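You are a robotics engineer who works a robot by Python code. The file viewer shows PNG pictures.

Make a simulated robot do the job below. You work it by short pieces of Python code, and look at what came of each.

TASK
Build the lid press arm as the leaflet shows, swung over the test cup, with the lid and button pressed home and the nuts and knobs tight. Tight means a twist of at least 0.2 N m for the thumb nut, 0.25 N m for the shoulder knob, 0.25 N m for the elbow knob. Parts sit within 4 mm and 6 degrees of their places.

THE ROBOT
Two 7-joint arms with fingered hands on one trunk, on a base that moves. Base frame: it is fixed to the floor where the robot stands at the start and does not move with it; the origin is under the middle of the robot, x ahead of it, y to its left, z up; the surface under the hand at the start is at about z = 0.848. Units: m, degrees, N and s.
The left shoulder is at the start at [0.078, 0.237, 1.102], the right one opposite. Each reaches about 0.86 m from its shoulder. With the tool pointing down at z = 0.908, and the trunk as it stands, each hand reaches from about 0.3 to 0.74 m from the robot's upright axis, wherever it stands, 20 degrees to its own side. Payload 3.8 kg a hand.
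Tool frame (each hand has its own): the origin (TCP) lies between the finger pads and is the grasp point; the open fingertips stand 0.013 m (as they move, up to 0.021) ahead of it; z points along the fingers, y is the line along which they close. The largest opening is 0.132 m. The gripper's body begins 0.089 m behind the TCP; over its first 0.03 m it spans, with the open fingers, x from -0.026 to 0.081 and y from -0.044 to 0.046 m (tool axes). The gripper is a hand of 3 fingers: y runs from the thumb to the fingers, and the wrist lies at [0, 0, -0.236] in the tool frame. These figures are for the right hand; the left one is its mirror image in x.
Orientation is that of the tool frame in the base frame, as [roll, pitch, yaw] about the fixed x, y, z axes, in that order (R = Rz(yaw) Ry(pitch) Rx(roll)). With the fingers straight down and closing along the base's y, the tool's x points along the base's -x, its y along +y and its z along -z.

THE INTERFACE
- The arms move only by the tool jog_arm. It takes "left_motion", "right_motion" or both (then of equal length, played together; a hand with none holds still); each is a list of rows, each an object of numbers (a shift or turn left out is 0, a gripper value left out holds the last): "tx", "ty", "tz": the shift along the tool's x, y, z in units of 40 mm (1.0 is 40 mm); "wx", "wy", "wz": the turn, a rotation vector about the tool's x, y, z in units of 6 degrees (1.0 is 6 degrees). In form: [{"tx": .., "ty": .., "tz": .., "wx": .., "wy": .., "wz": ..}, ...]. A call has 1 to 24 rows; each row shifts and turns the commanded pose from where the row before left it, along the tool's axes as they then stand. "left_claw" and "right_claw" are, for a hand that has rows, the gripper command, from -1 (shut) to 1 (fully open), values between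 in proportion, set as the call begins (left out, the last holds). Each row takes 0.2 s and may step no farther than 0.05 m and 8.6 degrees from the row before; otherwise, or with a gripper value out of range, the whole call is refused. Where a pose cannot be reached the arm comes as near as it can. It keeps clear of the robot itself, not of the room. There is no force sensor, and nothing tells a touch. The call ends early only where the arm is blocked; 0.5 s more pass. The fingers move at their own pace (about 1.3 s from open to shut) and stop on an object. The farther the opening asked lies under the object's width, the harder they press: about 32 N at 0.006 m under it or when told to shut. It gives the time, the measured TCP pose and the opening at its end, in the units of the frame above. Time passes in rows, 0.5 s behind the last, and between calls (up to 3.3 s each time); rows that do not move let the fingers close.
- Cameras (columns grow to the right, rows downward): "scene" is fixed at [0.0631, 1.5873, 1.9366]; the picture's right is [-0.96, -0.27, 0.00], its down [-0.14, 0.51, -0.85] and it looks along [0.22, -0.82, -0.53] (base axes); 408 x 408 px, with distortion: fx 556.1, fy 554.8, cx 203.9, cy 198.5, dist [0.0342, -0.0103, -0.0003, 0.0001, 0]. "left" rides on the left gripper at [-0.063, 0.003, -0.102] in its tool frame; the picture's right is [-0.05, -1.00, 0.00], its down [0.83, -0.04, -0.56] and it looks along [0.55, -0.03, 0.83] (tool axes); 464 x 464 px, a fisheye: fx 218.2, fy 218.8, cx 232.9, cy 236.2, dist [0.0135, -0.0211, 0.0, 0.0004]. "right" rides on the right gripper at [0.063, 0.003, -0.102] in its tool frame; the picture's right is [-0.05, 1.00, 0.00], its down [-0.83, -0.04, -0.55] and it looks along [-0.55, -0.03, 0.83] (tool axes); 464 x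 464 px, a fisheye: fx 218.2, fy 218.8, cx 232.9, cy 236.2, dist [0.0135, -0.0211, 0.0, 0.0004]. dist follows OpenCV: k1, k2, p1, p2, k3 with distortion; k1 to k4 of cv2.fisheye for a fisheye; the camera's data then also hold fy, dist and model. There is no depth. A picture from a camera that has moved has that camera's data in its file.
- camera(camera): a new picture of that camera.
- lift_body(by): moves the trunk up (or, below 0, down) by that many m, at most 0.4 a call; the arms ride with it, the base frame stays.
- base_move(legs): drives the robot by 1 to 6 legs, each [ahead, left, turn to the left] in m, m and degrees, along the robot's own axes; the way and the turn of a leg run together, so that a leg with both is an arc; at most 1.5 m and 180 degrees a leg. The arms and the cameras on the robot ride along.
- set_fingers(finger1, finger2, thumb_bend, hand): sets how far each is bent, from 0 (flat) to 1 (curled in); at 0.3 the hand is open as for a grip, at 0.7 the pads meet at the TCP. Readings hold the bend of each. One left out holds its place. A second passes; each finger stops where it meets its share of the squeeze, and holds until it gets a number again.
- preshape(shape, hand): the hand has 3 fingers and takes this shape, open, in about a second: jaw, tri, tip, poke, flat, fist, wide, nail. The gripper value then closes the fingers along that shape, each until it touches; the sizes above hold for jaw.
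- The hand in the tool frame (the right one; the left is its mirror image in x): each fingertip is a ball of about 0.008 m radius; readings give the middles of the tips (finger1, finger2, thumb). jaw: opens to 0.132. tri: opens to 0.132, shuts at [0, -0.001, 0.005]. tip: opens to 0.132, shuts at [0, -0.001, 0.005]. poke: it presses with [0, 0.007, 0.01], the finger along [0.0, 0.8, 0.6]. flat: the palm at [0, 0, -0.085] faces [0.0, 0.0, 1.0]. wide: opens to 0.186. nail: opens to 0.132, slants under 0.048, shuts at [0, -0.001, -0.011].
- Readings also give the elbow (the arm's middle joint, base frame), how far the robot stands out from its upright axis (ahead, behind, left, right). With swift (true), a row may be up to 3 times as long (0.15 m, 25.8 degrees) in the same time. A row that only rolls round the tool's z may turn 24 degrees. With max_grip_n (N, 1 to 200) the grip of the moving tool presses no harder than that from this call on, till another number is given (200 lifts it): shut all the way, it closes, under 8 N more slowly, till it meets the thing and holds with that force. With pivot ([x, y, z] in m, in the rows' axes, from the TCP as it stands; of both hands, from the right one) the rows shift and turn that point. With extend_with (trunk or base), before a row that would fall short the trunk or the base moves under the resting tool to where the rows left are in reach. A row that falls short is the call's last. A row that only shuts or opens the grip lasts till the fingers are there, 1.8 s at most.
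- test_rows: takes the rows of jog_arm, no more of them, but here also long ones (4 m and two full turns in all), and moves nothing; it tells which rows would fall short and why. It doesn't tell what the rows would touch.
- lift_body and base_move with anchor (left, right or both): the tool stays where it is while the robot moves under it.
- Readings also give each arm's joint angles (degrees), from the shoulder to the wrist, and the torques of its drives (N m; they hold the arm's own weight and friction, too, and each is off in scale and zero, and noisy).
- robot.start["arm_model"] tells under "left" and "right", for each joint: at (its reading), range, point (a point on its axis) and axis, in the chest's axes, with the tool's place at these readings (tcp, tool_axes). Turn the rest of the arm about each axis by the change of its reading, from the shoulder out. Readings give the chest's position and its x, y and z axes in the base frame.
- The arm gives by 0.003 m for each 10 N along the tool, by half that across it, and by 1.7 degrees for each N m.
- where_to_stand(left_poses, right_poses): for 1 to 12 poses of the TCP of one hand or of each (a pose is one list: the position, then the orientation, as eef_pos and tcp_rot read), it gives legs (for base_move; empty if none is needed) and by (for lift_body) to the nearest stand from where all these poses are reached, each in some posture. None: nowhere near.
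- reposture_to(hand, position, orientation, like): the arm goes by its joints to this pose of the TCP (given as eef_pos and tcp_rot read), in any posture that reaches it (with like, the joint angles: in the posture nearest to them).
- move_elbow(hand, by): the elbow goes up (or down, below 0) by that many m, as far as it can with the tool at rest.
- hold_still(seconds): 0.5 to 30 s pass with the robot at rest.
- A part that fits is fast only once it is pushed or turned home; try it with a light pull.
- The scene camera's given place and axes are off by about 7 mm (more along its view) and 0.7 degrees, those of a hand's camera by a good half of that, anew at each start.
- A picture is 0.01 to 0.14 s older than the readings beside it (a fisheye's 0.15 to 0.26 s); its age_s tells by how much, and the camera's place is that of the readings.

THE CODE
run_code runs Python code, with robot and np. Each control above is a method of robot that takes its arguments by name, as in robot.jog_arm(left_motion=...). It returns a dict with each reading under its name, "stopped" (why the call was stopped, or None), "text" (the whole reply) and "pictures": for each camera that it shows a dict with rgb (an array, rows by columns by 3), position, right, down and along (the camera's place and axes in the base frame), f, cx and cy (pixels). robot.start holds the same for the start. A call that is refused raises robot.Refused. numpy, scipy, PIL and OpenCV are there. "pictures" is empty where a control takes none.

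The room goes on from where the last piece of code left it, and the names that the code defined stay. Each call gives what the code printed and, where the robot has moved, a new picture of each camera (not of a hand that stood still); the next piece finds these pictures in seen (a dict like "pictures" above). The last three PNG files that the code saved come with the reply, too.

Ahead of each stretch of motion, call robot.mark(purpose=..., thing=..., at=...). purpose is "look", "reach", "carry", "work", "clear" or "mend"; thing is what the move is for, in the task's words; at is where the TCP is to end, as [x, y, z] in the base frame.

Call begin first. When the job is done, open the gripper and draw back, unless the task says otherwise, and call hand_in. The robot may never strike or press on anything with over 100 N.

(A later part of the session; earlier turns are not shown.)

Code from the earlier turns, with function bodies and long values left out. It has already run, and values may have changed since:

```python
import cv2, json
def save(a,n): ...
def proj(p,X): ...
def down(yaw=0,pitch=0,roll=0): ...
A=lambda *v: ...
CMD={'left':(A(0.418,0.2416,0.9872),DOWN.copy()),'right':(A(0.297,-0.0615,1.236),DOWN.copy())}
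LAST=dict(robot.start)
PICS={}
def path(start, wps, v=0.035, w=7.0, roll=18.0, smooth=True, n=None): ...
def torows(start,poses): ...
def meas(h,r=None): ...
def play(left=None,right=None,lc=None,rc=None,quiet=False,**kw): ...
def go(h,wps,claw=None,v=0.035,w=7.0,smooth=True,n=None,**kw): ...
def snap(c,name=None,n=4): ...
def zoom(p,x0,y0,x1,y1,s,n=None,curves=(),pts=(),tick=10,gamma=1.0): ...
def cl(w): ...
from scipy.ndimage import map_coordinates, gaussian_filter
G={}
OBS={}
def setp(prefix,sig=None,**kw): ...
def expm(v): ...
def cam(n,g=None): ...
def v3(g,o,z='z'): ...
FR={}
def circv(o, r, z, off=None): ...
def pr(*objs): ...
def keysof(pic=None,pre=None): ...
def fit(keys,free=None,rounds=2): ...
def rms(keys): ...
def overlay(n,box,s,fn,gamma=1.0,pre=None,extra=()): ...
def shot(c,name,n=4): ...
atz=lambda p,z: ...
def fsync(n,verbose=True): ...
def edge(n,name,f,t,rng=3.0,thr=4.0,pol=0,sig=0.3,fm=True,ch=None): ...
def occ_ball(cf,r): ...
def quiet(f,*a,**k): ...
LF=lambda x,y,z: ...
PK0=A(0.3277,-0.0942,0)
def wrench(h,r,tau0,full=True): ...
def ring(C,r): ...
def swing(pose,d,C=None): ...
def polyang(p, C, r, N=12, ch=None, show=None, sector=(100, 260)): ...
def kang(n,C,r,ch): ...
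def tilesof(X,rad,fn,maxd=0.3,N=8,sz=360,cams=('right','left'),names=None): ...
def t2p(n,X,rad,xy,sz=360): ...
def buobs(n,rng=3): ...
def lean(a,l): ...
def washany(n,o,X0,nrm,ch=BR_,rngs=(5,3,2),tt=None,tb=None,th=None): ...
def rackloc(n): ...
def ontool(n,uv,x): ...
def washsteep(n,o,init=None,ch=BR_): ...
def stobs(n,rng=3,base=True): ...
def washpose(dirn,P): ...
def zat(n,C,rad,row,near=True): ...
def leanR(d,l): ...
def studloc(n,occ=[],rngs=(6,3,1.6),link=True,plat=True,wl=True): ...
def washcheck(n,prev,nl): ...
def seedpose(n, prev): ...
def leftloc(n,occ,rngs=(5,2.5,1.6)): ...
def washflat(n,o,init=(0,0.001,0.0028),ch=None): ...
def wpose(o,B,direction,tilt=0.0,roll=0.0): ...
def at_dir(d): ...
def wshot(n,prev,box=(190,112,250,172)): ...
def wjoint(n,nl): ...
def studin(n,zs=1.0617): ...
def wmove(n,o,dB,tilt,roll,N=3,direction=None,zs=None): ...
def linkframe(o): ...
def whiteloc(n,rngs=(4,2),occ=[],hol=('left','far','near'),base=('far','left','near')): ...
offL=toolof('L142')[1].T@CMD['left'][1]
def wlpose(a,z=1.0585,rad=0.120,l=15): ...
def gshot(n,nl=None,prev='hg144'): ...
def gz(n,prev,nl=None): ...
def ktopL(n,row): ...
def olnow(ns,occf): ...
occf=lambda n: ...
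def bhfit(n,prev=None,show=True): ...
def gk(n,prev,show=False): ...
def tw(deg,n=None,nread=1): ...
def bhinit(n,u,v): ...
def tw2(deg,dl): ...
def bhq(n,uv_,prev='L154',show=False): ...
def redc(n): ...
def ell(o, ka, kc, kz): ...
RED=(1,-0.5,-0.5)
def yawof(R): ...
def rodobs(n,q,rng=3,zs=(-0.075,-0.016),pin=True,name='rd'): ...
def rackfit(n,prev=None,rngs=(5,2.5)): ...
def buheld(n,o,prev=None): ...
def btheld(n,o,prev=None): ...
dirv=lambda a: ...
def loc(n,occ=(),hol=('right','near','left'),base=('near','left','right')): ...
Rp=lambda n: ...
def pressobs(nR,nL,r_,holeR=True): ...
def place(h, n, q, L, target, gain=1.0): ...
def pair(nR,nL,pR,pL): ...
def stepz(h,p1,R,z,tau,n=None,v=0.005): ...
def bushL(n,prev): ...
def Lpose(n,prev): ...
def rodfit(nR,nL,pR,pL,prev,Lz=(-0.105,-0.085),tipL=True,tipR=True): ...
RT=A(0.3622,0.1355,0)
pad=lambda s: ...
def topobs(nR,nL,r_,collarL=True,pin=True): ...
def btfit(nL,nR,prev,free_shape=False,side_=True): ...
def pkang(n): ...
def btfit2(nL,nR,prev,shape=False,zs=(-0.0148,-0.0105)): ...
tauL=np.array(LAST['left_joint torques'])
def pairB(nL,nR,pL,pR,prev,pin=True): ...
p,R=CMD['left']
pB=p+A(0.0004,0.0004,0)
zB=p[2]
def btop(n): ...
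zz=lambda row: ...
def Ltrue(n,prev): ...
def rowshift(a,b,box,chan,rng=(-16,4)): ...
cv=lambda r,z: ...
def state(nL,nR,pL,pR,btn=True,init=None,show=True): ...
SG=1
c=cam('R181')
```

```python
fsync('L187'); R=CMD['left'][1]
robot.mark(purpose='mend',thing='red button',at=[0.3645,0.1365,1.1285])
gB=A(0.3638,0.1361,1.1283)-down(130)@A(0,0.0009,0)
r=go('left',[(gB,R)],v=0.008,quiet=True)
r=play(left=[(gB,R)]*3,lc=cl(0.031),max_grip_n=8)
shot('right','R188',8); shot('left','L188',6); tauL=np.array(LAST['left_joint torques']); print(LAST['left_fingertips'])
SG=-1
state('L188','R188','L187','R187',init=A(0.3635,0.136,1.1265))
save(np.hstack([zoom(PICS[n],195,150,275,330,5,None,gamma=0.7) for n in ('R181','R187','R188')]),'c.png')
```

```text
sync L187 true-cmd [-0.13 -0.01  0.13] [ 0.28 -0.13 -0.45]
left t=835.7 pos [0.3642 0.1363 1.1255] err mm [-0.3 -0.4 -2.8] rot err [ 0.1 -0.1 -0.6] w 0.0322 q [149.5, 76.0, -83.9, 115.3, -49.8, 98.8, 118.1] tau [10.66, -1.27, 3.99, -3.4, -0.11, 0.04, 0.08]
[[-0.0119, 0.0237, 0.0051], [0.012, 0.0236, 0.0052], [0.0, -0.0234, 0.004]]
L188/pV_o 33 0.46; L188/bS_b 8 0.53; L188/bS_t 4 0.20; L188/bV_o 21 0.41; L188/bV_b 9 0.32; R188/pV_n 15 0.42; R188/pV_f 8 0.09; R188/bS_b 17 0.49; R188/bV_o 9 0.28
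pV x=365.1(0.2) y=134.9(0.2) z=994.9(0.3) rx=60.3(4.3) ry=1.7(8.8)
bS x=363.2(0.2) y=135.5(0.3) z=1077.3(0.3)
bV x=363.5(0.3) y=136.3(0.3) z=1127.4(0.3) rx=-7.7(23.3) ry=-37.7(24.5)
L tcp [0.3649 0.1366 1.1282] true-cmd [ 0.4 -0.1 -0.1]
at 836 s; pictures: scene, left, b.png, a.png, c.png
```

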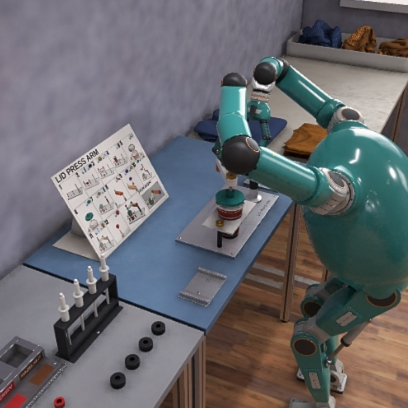

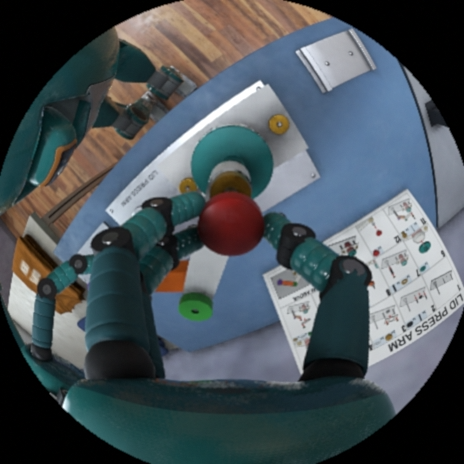

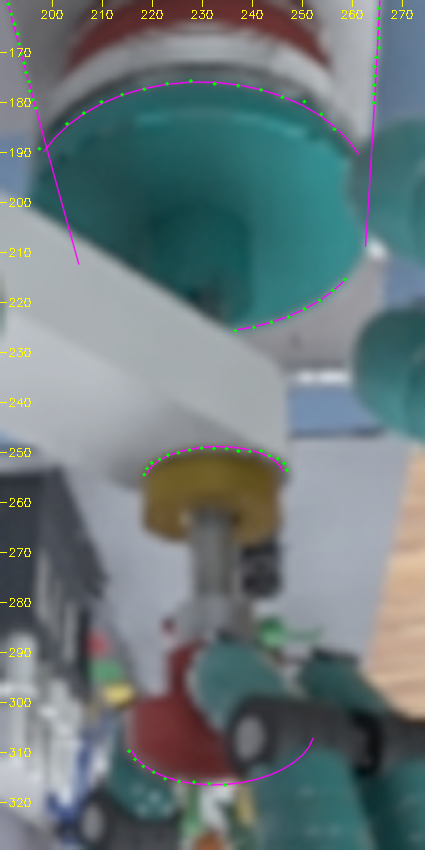

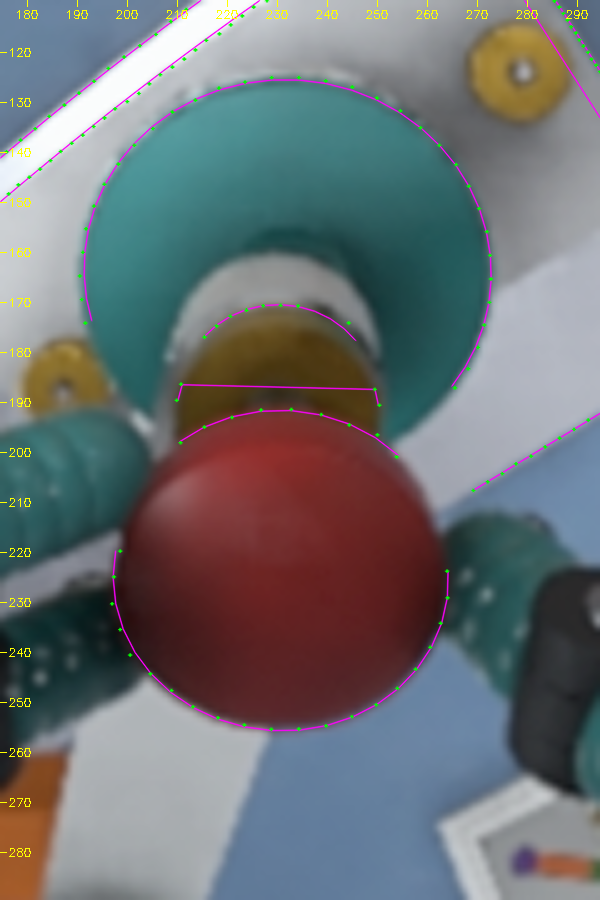

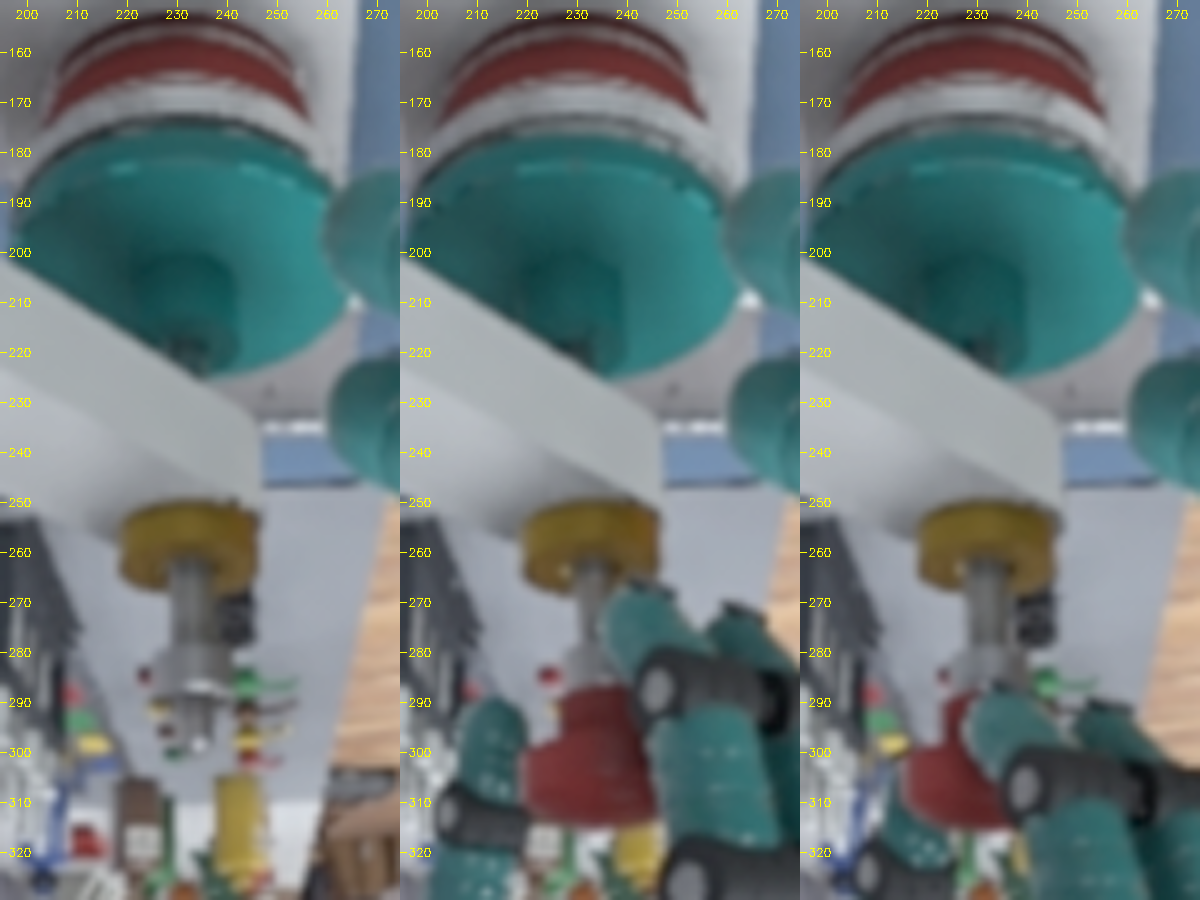

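```python
tl=[zoom(PICS[n],190,148,270,230,6,None,gamma=0.7) for n in ('R182','R183','R185','R186','R187','R188')]
save(np.vstack([np.hstack(tl[:3]),np.hstack(tl[3:])]),'a.png')
def shift2(a,b,box,chan,R_=4):
    x0,y0,x1,y1=box; f=lambda n:cv2.GaussianBlur((PICS[n]['rgb'].astype(np.float32)@np.array(chan,np.float32)),(0,0),0.6)
    Aa,Bb=f(a),f(b); Y,X=np.mgrid[y0:y1,x0:x1].astype(float); u=Aa[y0:y1,x0:x1]; u=u-u.mean()
    def sc(d): s=map_coordinates(Bb,[Y+d[1],X+d[0]],order=1); s=s-s.mean(); return (s*u).sum()/np.sqrt((s*s).sum()*(u*u).sum())
    d=max(((dx,dy) for dx in np.arange(-R_,R_+.1,0.5) for dy in np.arange(-R_,R_+.1,0.5)),key=sc)
    d=max(((d[0]+dx,d[1]+dy) for dx in np.arange(-.5,.51,0.1) for dy in np.arange(-.5,.51,0.1)),key=sc); return np.round([d[0],d[1],sc(d)],2)
for n in ('R183','R184','R185','R186','R187','R188'):
    print(n,'nut',shift2('R182',n,(212,120,238,146),(1,0,-1)),'cup',shift2('R182',n,(203,152,258,170),RED),'platen near',shift2('R182',n,(198,168,258,192),(1,-0.8,0)),'far',shift2('R182',n,(238,212,262,228),(1,-0.8,0)),'hub',shift2('R182',n,(218,196,246,214),(0,1,0)),'bush',shift2('R182',n,(216,246,248,262),(1,0,-1)))
```

```text
R183 nut [-0.2  0.1  1. ] cup [-0.1  0.1  1. ] platen near [-0.2  0.1  1. ] far [-0.2 -0.   1. ] hub [-0.   0.2  1. ] bush [-0.2  0.1  1. ]
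R184 nut [-0.4  0.2  1. ] cup [-0.3  0.2  1. ] platen near [-0.4  0.2  1. ] far [-0.4  0.1  1. ] hub [-0.2   0.2   0.99] bush [-0.6  0.2  1. ]
R185 nut [-0.6  0.3  1. ] cup [-0.5  0.2  1. ] platen near [-0.4  0.1  1. ] far [-0.2 -0.2  1. ] hub [-0.1  0.1  1. ] bush [-0.8  0.1  1. ]
R186 nut [-0.1 -0.2  1. ] cup [-1.5   0.4   0.99] platen near [-3.4   1.5   0.99] far [-2.7  0.6  1. ] hub [-2.5  -1.2   0.98] bush [-0.1 -0.5  1. ]
R187 nut [-0. -0.  1.] cup [-1.1  0.2  1. ] platen near [-2.3   1.4   0.99] far [-2.7  0.7  1. ] hub [-1.9  -0.2   0.98] bush [ 0.3 -0.1  1. ]
R188 nut [-0.1 -0.   1. ] cup [-1. -0.  1.] platen near [-1.9   0.7   0.99] far [-2.2  0.6  1. ] hub [-1.5  -0.    0.99] bush [-0.8   0.1   0.99]
at 836 s; pictures: a.png
```

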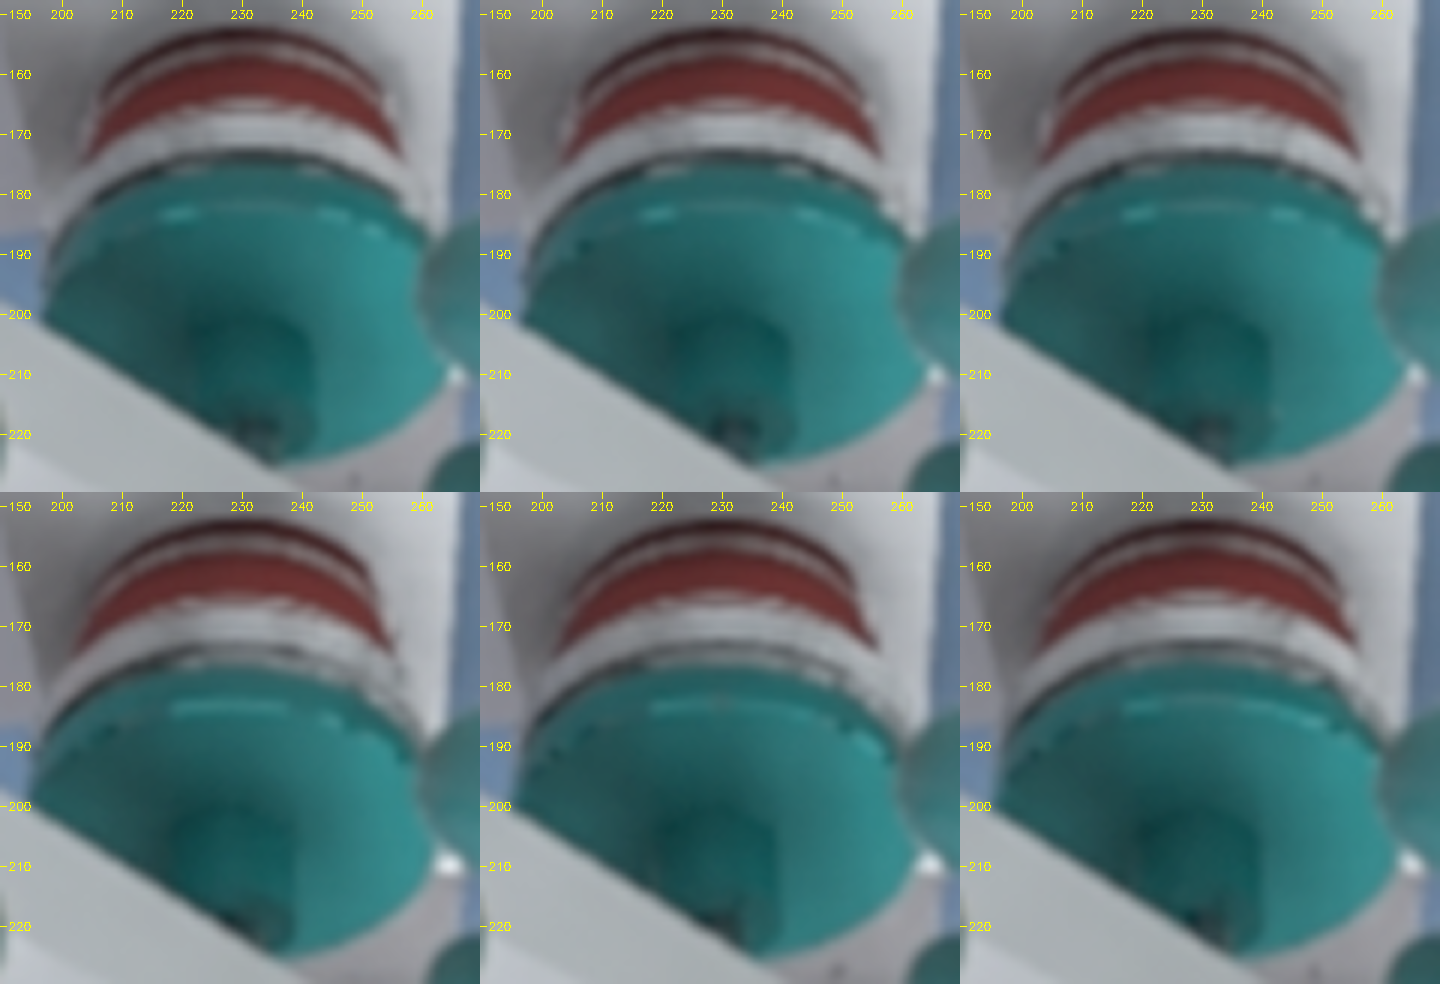

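```python
print([k for k in G if k.startswith(('nut','nL','nR','holS'))]); pr('holS')
setp('nA',x=(0.3785,0.002),y=(0.2084,0.002),z=(0.944,0.003),r=(0.0145,0.002)); setp('nB',x=(0.3488,0.002),y=(0.0593,0.002),z=(0.944,0.003),r=(0.0145,0.002))
use={'nA':['L181','L182','L187','L188','R168','R176','L168'],'nB':['L181','R181','R188','R168','R176']}
for r_ in (3,1.6):
    ks=[]
    for o in use:
        for m in use[o]:
            PICS[m]['occ']=[]; edge(m,o+'_t',circv(o,'nA.r',lambda g:g['nA.z']-0.0005),np.arange(100,261,10.),rng=r_,fm=False,ch=(1,0,-1),thr=15); ks+=keysof(m,o+'_')
    fit(ks,free=['nA.','nB.x','nB.y'],rounds=2)
rms(ks); pr('nA','nB'); NC=(v3(G,'nA')+v3(G,'nB'))/2; print('centre',NC.round(4))
for k in ks: del OBS[k]
```

```text
['holS.x', 'holS.y', 'holS.z', 'holS.a', 'holS.hx', 'holS.hy', 'nut.r', 'nut.h', 'nut.ri', 'holS.R', 'holS.rs', 'nL37.x', 'nL37.y', 'nL37.z', 'nutx.h', 'nL38.x', 'nL38.y', 'nL38.z', 'nL39.x', 'nL39.y', 'nL39.z', 'nL40.x', 'nL40.y', 'nL40.z', 'nL41.x', 'nL41.y', 'nL41.z', 'nL43.x', 'nL43.y', 'nL43.z', 'nLf.x', 'nLf.y', 'nLf.z', 'nLf.zb', 'nLf.r', 'nR49.x', 'nR49.y', 'nR49.z', 'nR50.x', 'nR50.y', 'nR50.z', 'nR51.x', 'nR51.y', 'nR51.z', 'nR52.x', 'nR52.y', 'nR52.z', 'nR53.x', 'nR53.y', 'nR53.z', 'nR54.x', 'nR54.y', 'nR54.z']
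holS x=363.9(0.2) y=134.7(0.2) z=930.3(0.3) a=-194.9(0.9) hx=53.2(0.0) hy=96.9(0.0) R=39.5(0.0) rs=2.8(0.1)
L181/nA_t 17 0.07; L182/nA_t 17 0.11; L187/nA_t 17 0.24; L188/nA_t 17 0.19; R168/nA_t 17 0.36; R176/nA_t 17 0.25; L168/nA_t 17 0.13; L181/nB_t 17 0.37; R181/nB_t 6 0.37; R188/nB_t 11 0.39; R168/nB_t 17 0.23; R176/nB_t 17 0.21
nA x=378.5(0.1) y=209.5(0.1) z=944.9(0.3) r=12.6(0.1)
nB x=348.6(0.1) y=60.0(0.1) z=944.0(0.0) r=14.5(0.0)
centre [0.3635 0.1347 0.9444]
at 836 s; pictures: none, as the robot has not moved
```

```python
robot.mark(purpose='work',thing='red button',at=[0.3645,0.136,1.1345])
p,R=CMD['left']
r=go('left',[(p+A(0,-0.0006,0.0065),R)],n=3)
shot('right','R189',8); shot('left','L189',6); print(wrench('left',LAST,tauL,False)[0].round(1),LAST['left_fingertips'])
print('head',shift2('R188','R189',(213,295,226,318),RED,8),'platen near',shift2('R188','R189',(198,168,258,192),(1,-0.8,0)),'bush',shift2('R188','R189',(216,246,248,262),(1,0,-1)))
save(np.hstack([zoom(PICS[n],205,245,260,335,9,None,gamma=0.6) for n in ('R188','R189')]),'b.png')
```

```text
left t=837.3 pos [0.3654 0.1353 1.1335] err mm [ 0.9 -0.8 -1.3] rot err [ 0.1 -0.1 -0.6] w 0.0318 q [150.0, 75.7, -83.5, 114.3, -49.4, 99.7, 117.9] tau [11.27, -0.27, 4.19, -3.79, -0.11, -0.11, 0.01]
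[ 0.2 -0.1 -2.3] [[-0.0119, 0.0237, 0.0051], [0.0121, 0.0222, 0.0048], [0.0, -0.0233, 0.0045]]
head [-0.2   6.4   0.91] platen near [ 0.3 -0.   1. ] bush [-0.1 -0.1  1. ]
at 838 s; pictures: scene, left, b.png
```

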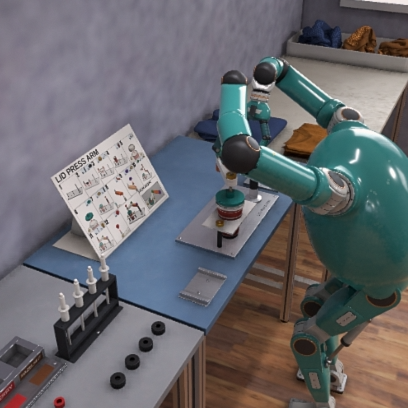

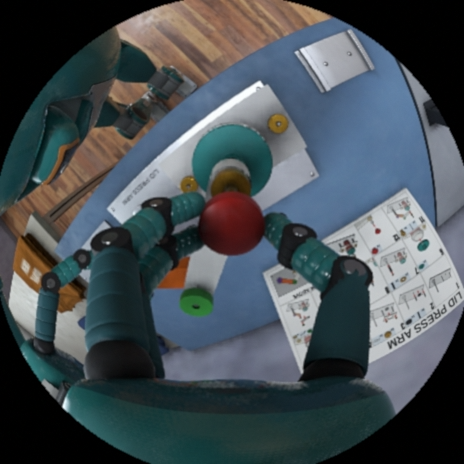

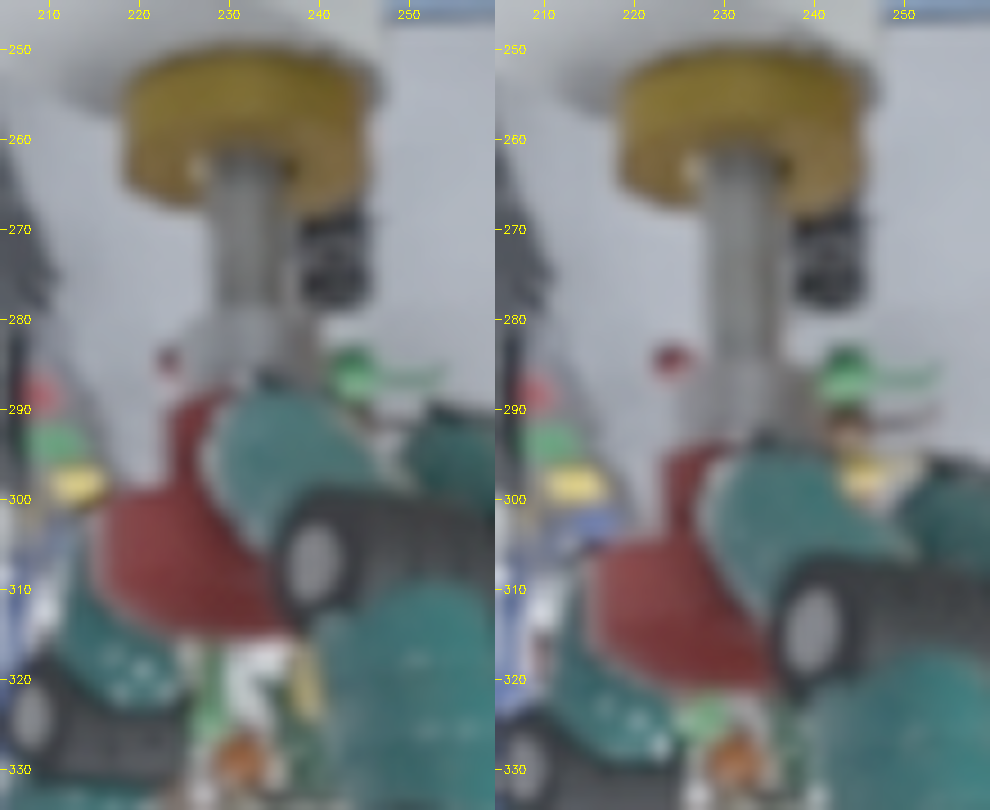

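```python
robot.mark(purpose='carry',thing='red button',at=[0.3645,0.136,1.127])
p,R=CMD['left']
r=go('left',[(p-A(0,0,0.0078),R)],n=3)
shot('right','R190',8); shot('left','L190',6); print(wrench('left',LAST,tauL,False)[0].round(1),LAST['left_fingertips'])
print('head vs R188',shift2('R188','R190',(213,295,226,318),RED,4),'head vs R183',shift2('R183','R190',(213,295,226,318),RED,4),'collar vs R182',shift2('R182','R190',(226,274,237,283),(1,1,1),3),'platen near',shift2('R182','R190',(198,168,258,192),(1,-0.8,0)),'bush',shift2('R182','R190',(216,246,248,262),(1,0,-1)))
save(np.hstack([zoom(PICS[n],205,245,260,335,9,None,gamma=0.6) for n in ('R188','R190')]),'b.png')
```

```text
left t=838.9 pos [0.3643 0.1335 1.1266] err mm [-0.2 -2.6 -0.4] rot err [ 0.2 -0.2 -0.4] w 0.032 q [149.3, 75.8, -83.7, 115.2, -50.0, 98.8, 118.2] tau [9.54, -0.63, 3.78, -2.76, 0.01, 0.06, -0.08]
[-0.2 -0.1 -0.4] [[-0.0119, 0.0237, 0.0051], [0.0121, 0.0222, 0.0048], [0.0, -0.0233, 0.0045]]
head vs R188 [-0.4 -0.2  1. ] head vs R183 [-0.6  -0.6   0.99] collar vs R182 [-1.1   0.1   0.99] platen near [-1.9   0.9   0.99] bush [-1.    0.1   0.99]
at 839 s; pictures: scene, left, b.png
```

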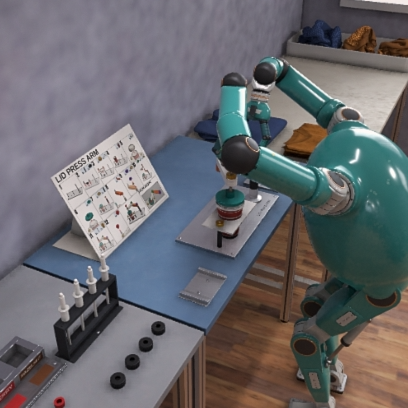

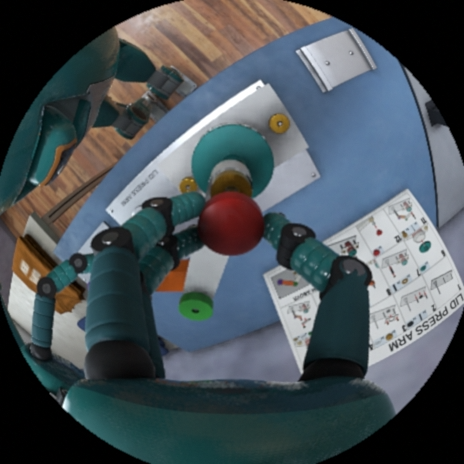

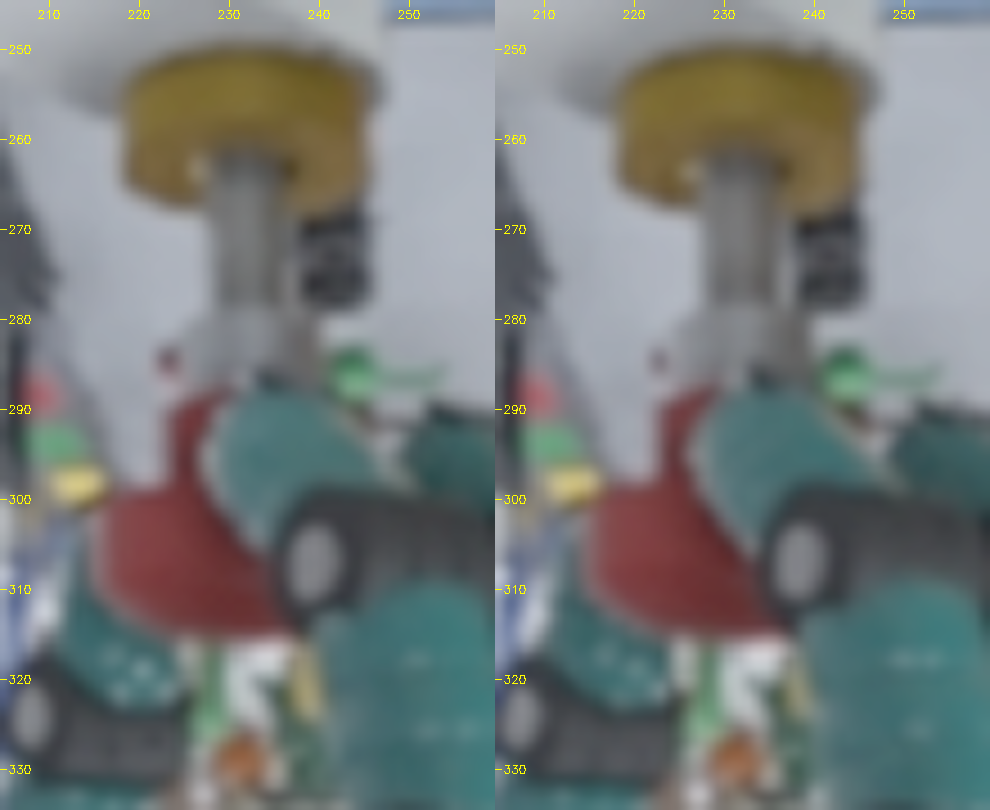

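```python
robot.mark(purpose='clear',thing='red button',at=[0.355,0.17,1.19])
p,R=CMD['left']
lp=[CMD['left']]*2+path(CMD['left'],[(p+A(0,0,0.038),R,0.02),(p+A(-0.008,0.03,0.06),R,0.025)])
r=play(left=lp,lc=cl(0.07))
shot('right','R191',12); shot('left','L191',8)
zoom(PICS['R191'],190,140,280,335,5,'b.png',gamma=0.7); zoom(PICS['R191'],210,270,258,322,18,'c.png',gamma=0.6); zoom(PICS['L191'],110,80,330,330,4,'a.png',gamma=0.8)
```

```text
left t=842.3 pos [0.3564 0.1644 1.1851] err mm [-0.1 -1.7 -1.9] rot err [ 0.2 -0.  -0.7] w 0.069 q [154.5, 78.5, -81.9, 108.6, -45.7, 108.4, 114.6] tau [10.01, -2.28, 3.84, -2.9, -0.02, 0.0, 0.06]
at 843 s; pictures: scene, left, b.png, c.png, a.png
```

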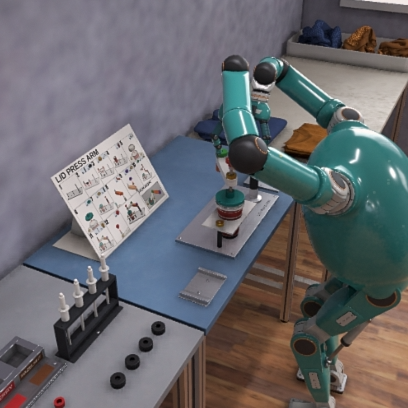

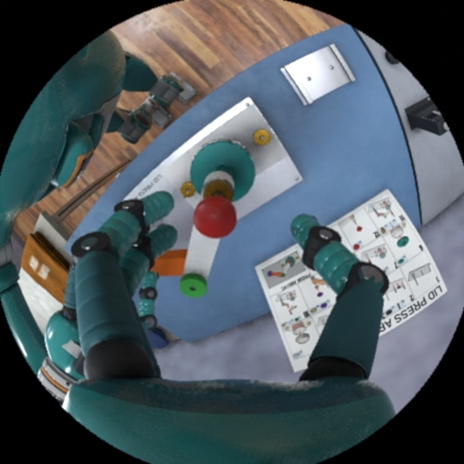

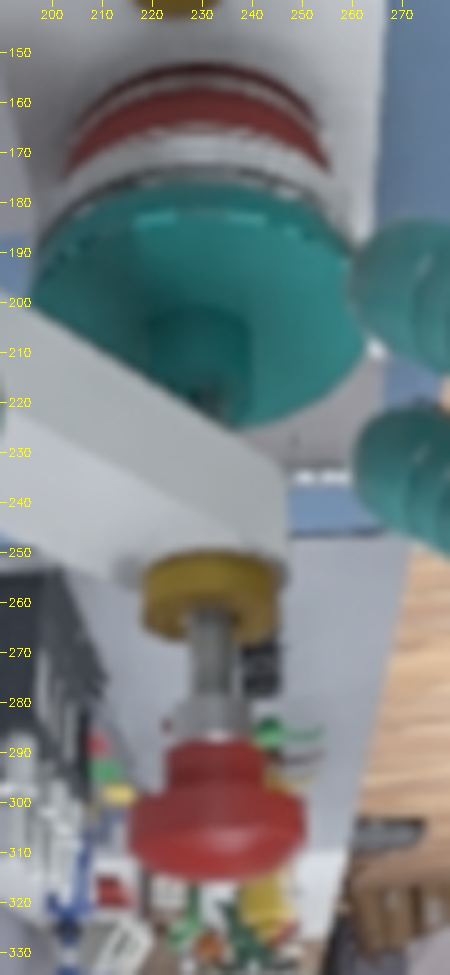

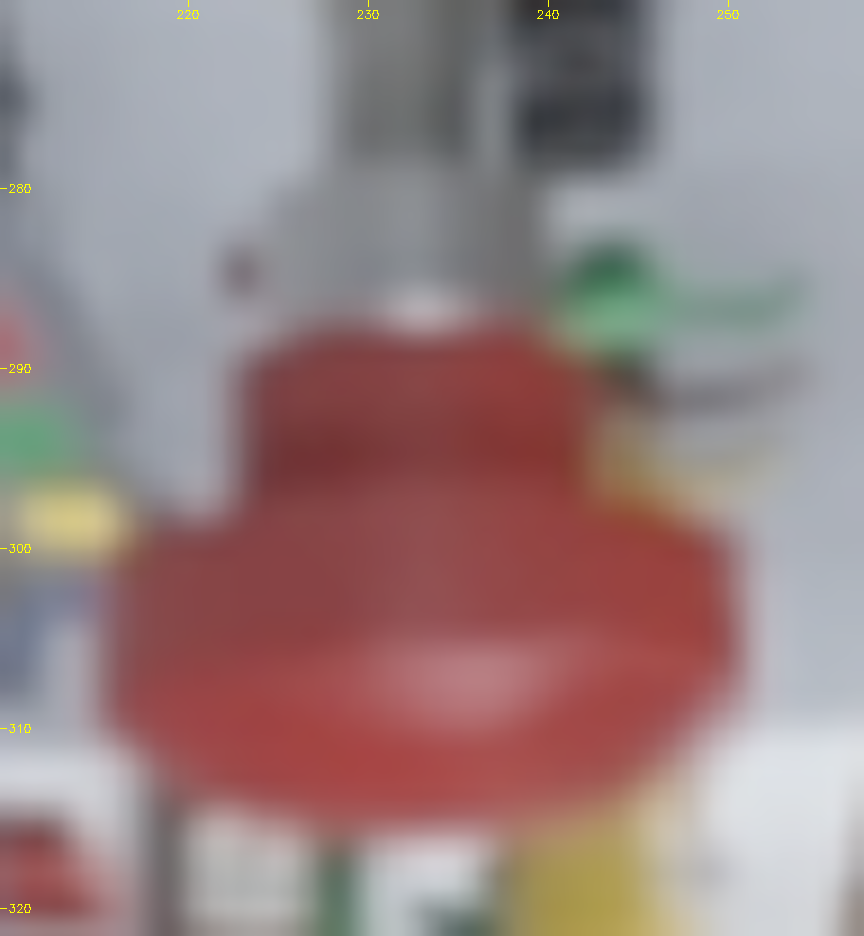

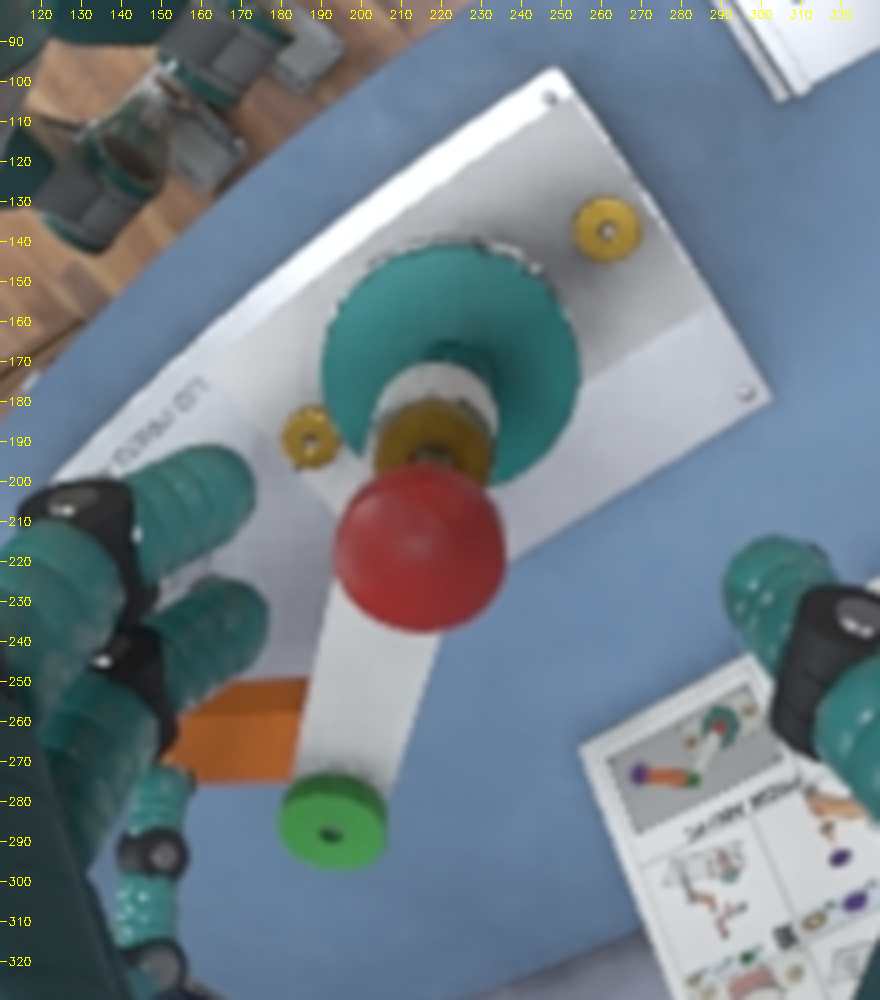

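```python
robot.mark(purpose='clear',thing='lid press arm',at=[0.33,0.30,1.19])
pl,Rl=CMD['left']; pr_,Rr=CMD['right']
lp=path(CMD['left'],[(A(0.345,0.31,1.185),down(115)@offL)],v=0.025)
rp=path(CMD['right'],[(pr_+A(0,-0.03,0.05),leanR(258,18)),(A(0.335,-0.23,1.175),leanR(240,0))],v=0.03,w=5)
N=max(len(rp),len(lp))
t=robot.test_rows(left_motion=torows(CMD['left'],pad(lp)),right_motion=torows(CMD['right'],pad(rp))); print(N,t['text'])
if 'every row is in reach' in t['text']:
    r=play(left=lp,right=rp,lc=1,rc=1)
    shot('right','R192',6); shot('left','L192',6); p=snap('scene','S192',10)
    zoom(PICS['S192'],130,110,330,300,5,'a.png',gamma=0.85); zoom(PICS['R192'],100,150,370,400,3,'b.png',gamma=0.85); zoom(PICS['L192'],80,110,330,360,4,'c.png',gamma=0.85)
```

```text
11 left hand would fall short: row 6, 7 (row 6: joint 1, 6 at its end (1 is at the shoulder); short by 0.01 m and 1.0 degrees; another posture of the arm reaches the last pose; with extend_with the robot looks for a place from which the rows are in reach)
left fingertips at the last pose, as now bent (base frame): [[0.302, 0.301, 1.179], [0.313, 0.28, 1.179], [0.385, 0.327, 1.18]]
right fingertips at the last pose, as now bent (base frame): [[0.302, -0.229, 1.167], [0.314, -0.208, 1.166], [0.356, -0.246, 1.167]]
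at 843 s; pictures: scene
```

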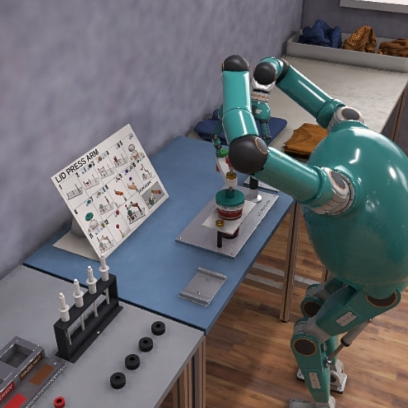

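```python
lp=path(CMD['left'],[(A(0.372,0.24,1.178),down(122)@offL),(A(0.385,0.33,1.145),down(112)@offL)],v=0.025)
N=max(len(rp),len(lp))
t=robot.test_rows(left_motion=torows(CMD['left'],pad(lp)),right_motion=torows(CMD['right'],pad(rp))); print(N,t['text'])
if 'every row is in reach' in t['text']:
    robot.mark(purpose='clear',thing='lid press arm',at=[0.385,0.33,1.145])
    r=play(left=lp,right=rp,lc=1,rc=1)
    shot('right','R192',6); shot('left','L192',6); p=snap('scene','S192',10)
    zoom(PICS['S192'],130,110,330,300,5,'a.png',gamma=0.85); zoom(PICS['R192'],100,150,370,400,3,'b.png',gamma=0.85); zoom(PICS['L192'],80,110,330,360,4,'c.png',gamma=0.85)
```

```text
11 every row is in reach
left fingertips at the last pose, as now bent (base frame): [[0.342, 0.324, 1.139], [0.351, 0.302, 1.139], [0.426, 0.345, 1.14]]
right fingertips at the last pose, as now bent (base frame): [[0.302, -0.229, 1.167], [0.314, -0.208, 1.166], [0.356, -0.246, 1.167]]
left t=845.4 pos [0.3873 0.3296 1.1422] err mm [ 2.3 -0.4 -2.8] rot err [ 0.3 -0.1 -0.3] w 0.1299 q [146.7, 101.3, -84.0, 108.6, -58.1, 115.4, 71.3] tau [7.79, -4.54, 4.16, -2.48, 0.0, 0.02, 0.01]
right t=845.4 pos [ 0.3311 -0.2332  1.1713] err mm [-3.9 -3.2 -3.7] rot err [ 0.6  0.4 -0.5] w 0.1321 q [142.4, 80.8, -69.2, 109.3, 130.8, -112.6, -84.4] tau [9.38, -0.62, 5.0, -3.34, 0.08, -0.16, 0.02]
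at 846 s; pictures: scene, right, left, a.png, b.png, c.png
```

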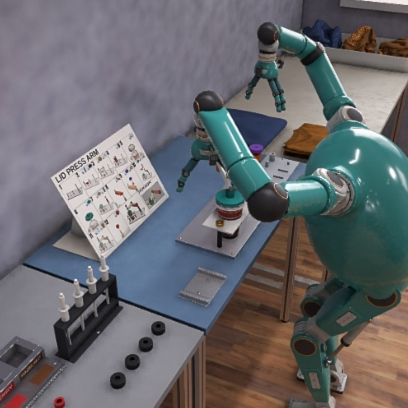

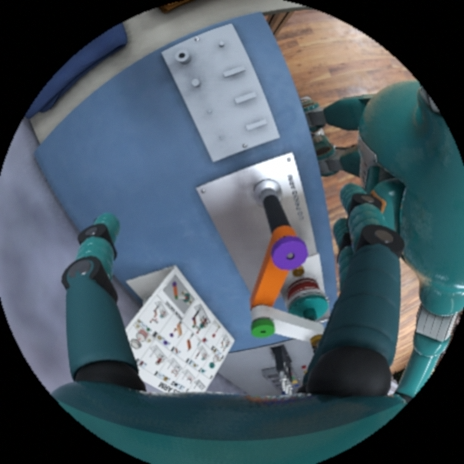

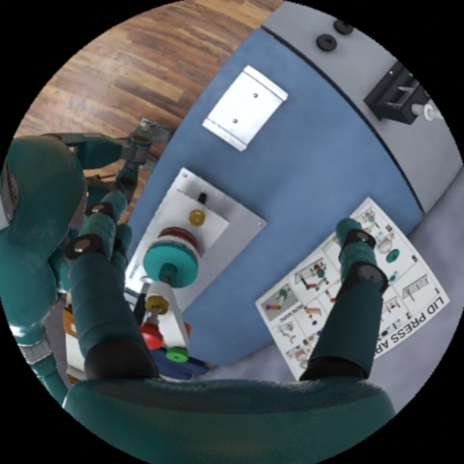

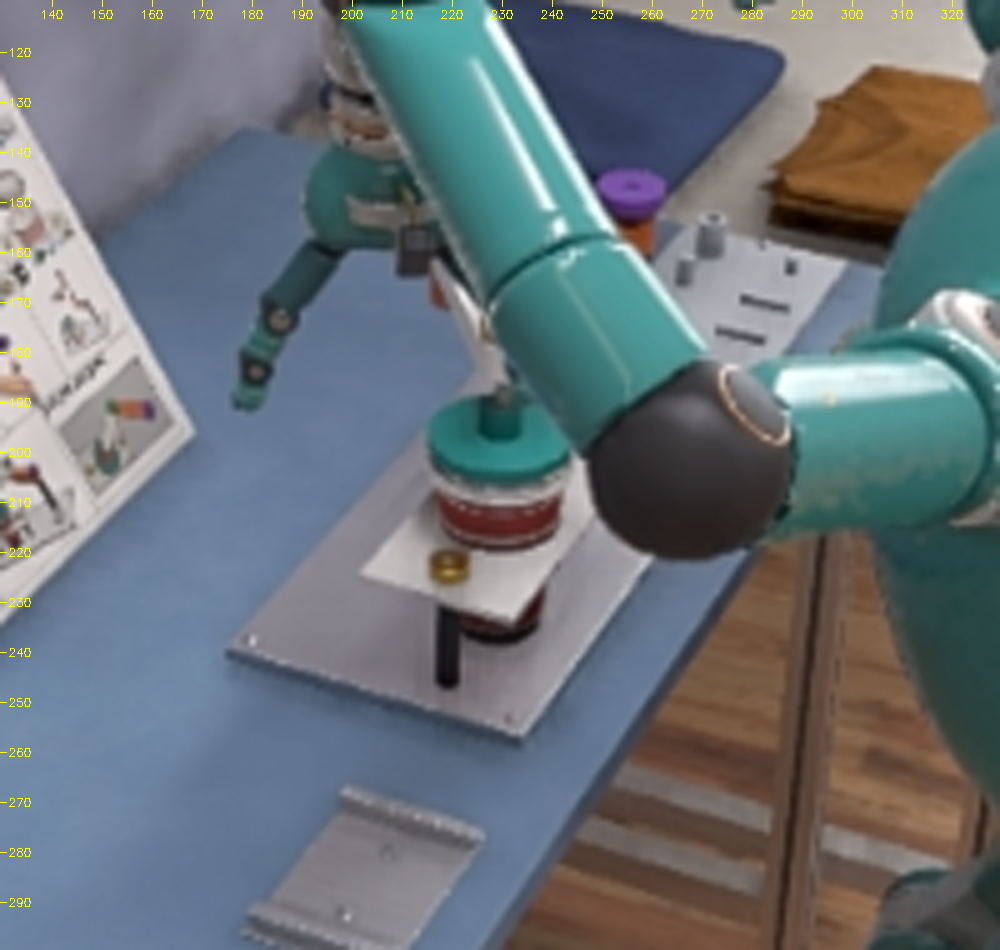

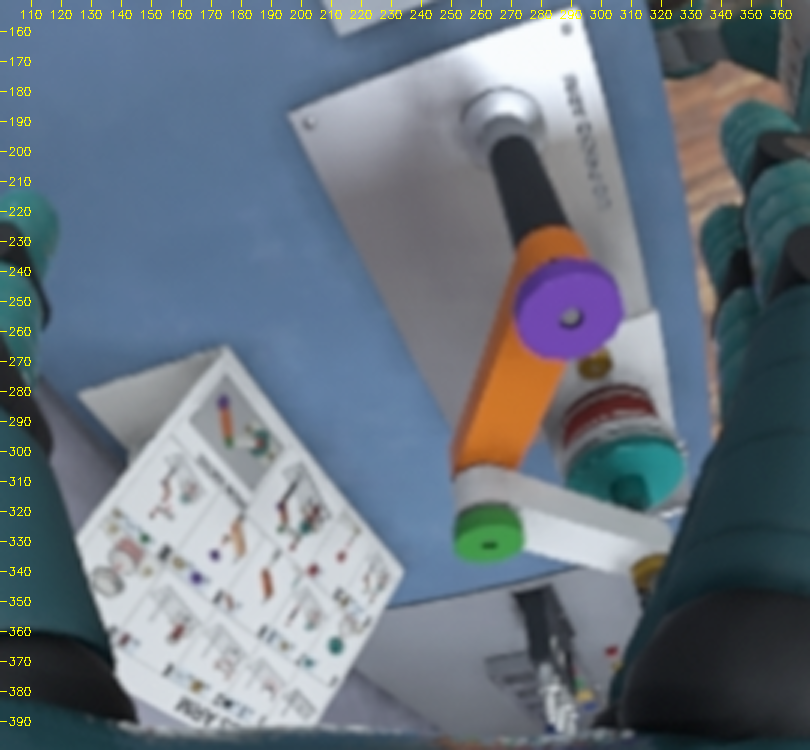

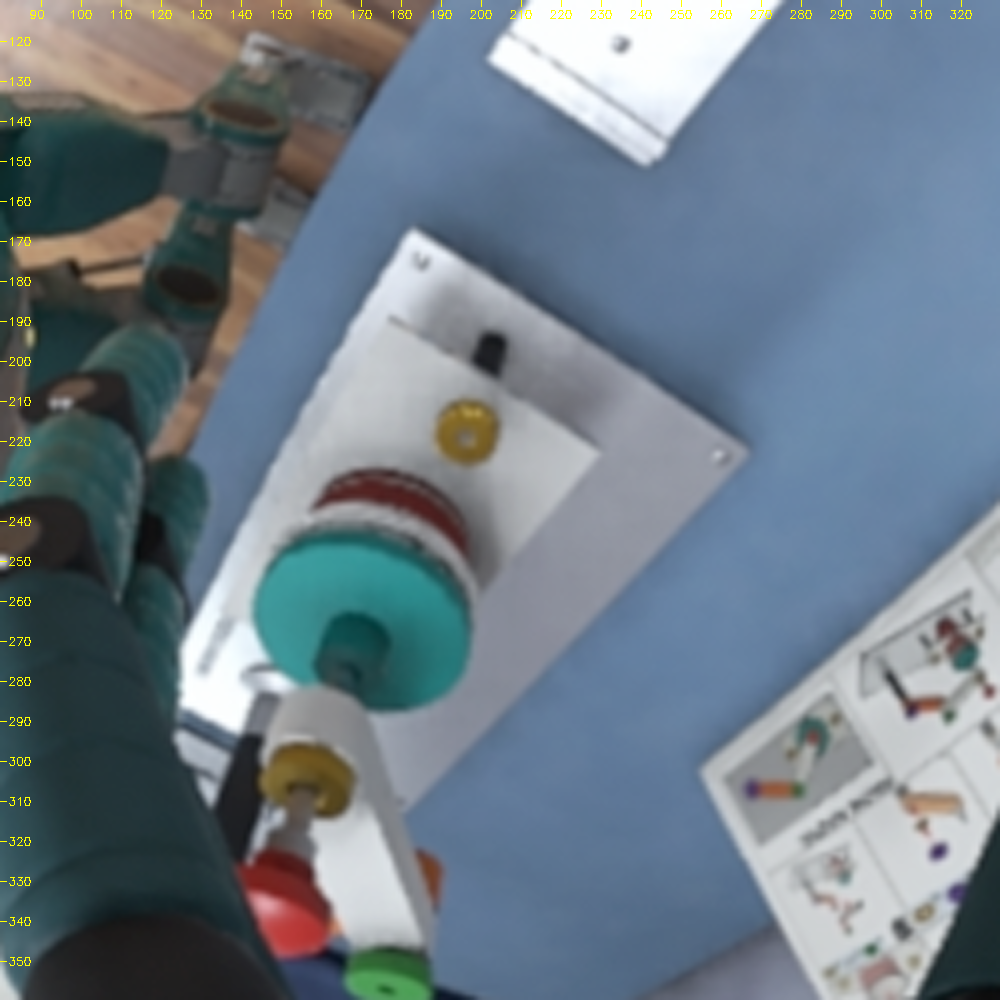

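```python
state('L191','R191','L181','R188',init=A(0.3638,0.1355,1.1272),show=False)
for o in ('pV','bS','bV'): print(o,((v3(G,o)[:2]-A(0.3637,0.1347))*1e3).round(1))
s0=robot.start['pictures']['scene']['rgb']; s1=PICS['S192']['rgb']
save(cv2.resize(np.hstack([s0,s1]),None,fx=1.8,fy=1.8,interpolation=cv2.INTER_CUBIC),'a.png')
```

```text
L191/pV_o 33 0.50; L191/bS_b 11 0.36; L191/bS_t 4 0.69; L191/bV_o 21 0.21; L191/bV_b 8 0.34; R191/pV_n 17 0.53; R191/pV_f 8 0.16; R191/bS_b 17 0.56; R191/bV_o 15 0.24
pV x=364.8(0.2) y=134.0(0.2) z=995.6(0.3) rx=52.8(4.5) ry=12.3(9.1)
bS x=363.6(0.2) y=135.0(0.3) z=1077.7(0.3)
bV x=363.5(0.3) y=133.4(0.4) z=1127.2(0.3) rx=38.1(22.4) ry=-57.4(21.2)
L tcp [0.3563 0.1644 1.188 ] true-cmd [-0.2 -1.7  1. ]
pV [ 1.1 -0.7]
bS [-0.1  0.3]
bV [-0.2 -1.3]
at 846 s; pictures: a.png
```

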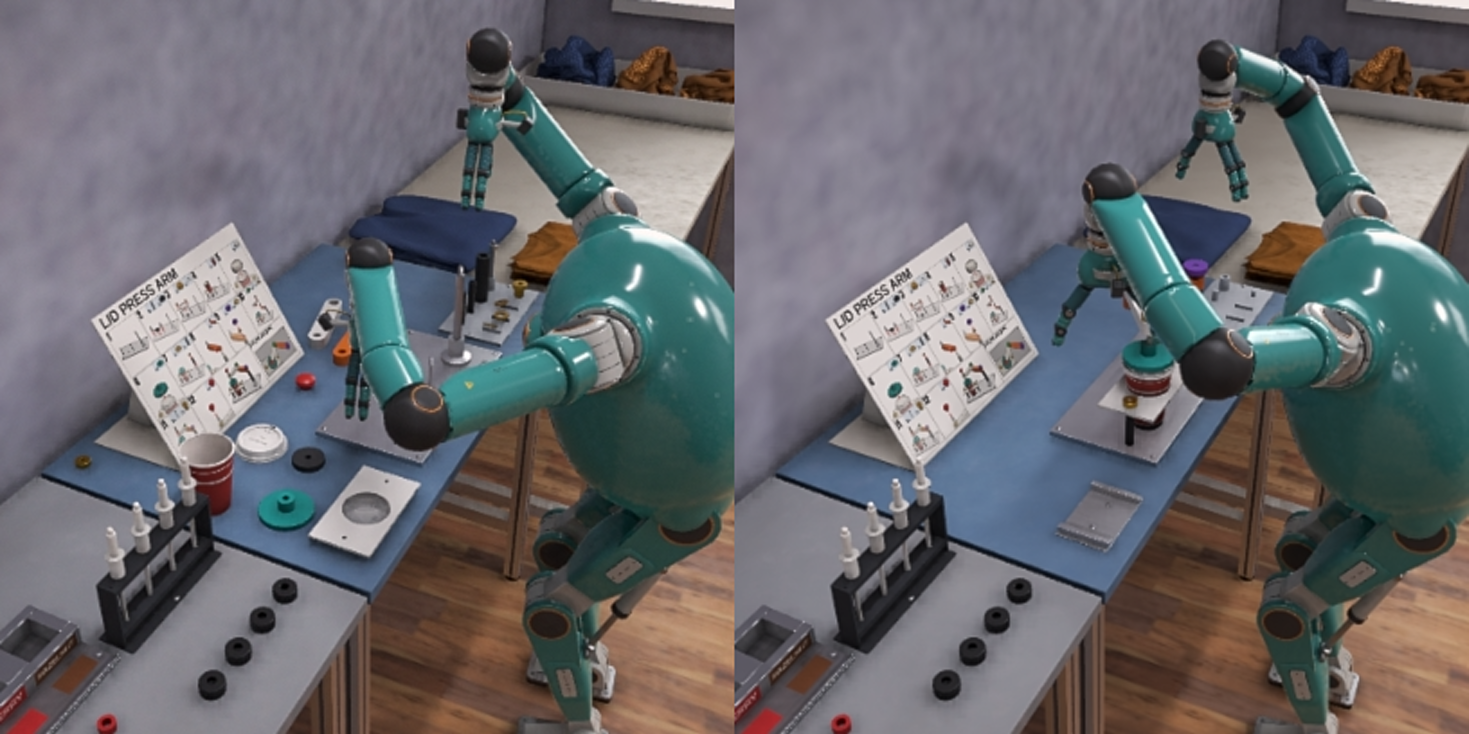

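Request:
hand_in()

```text
Handed in.
```

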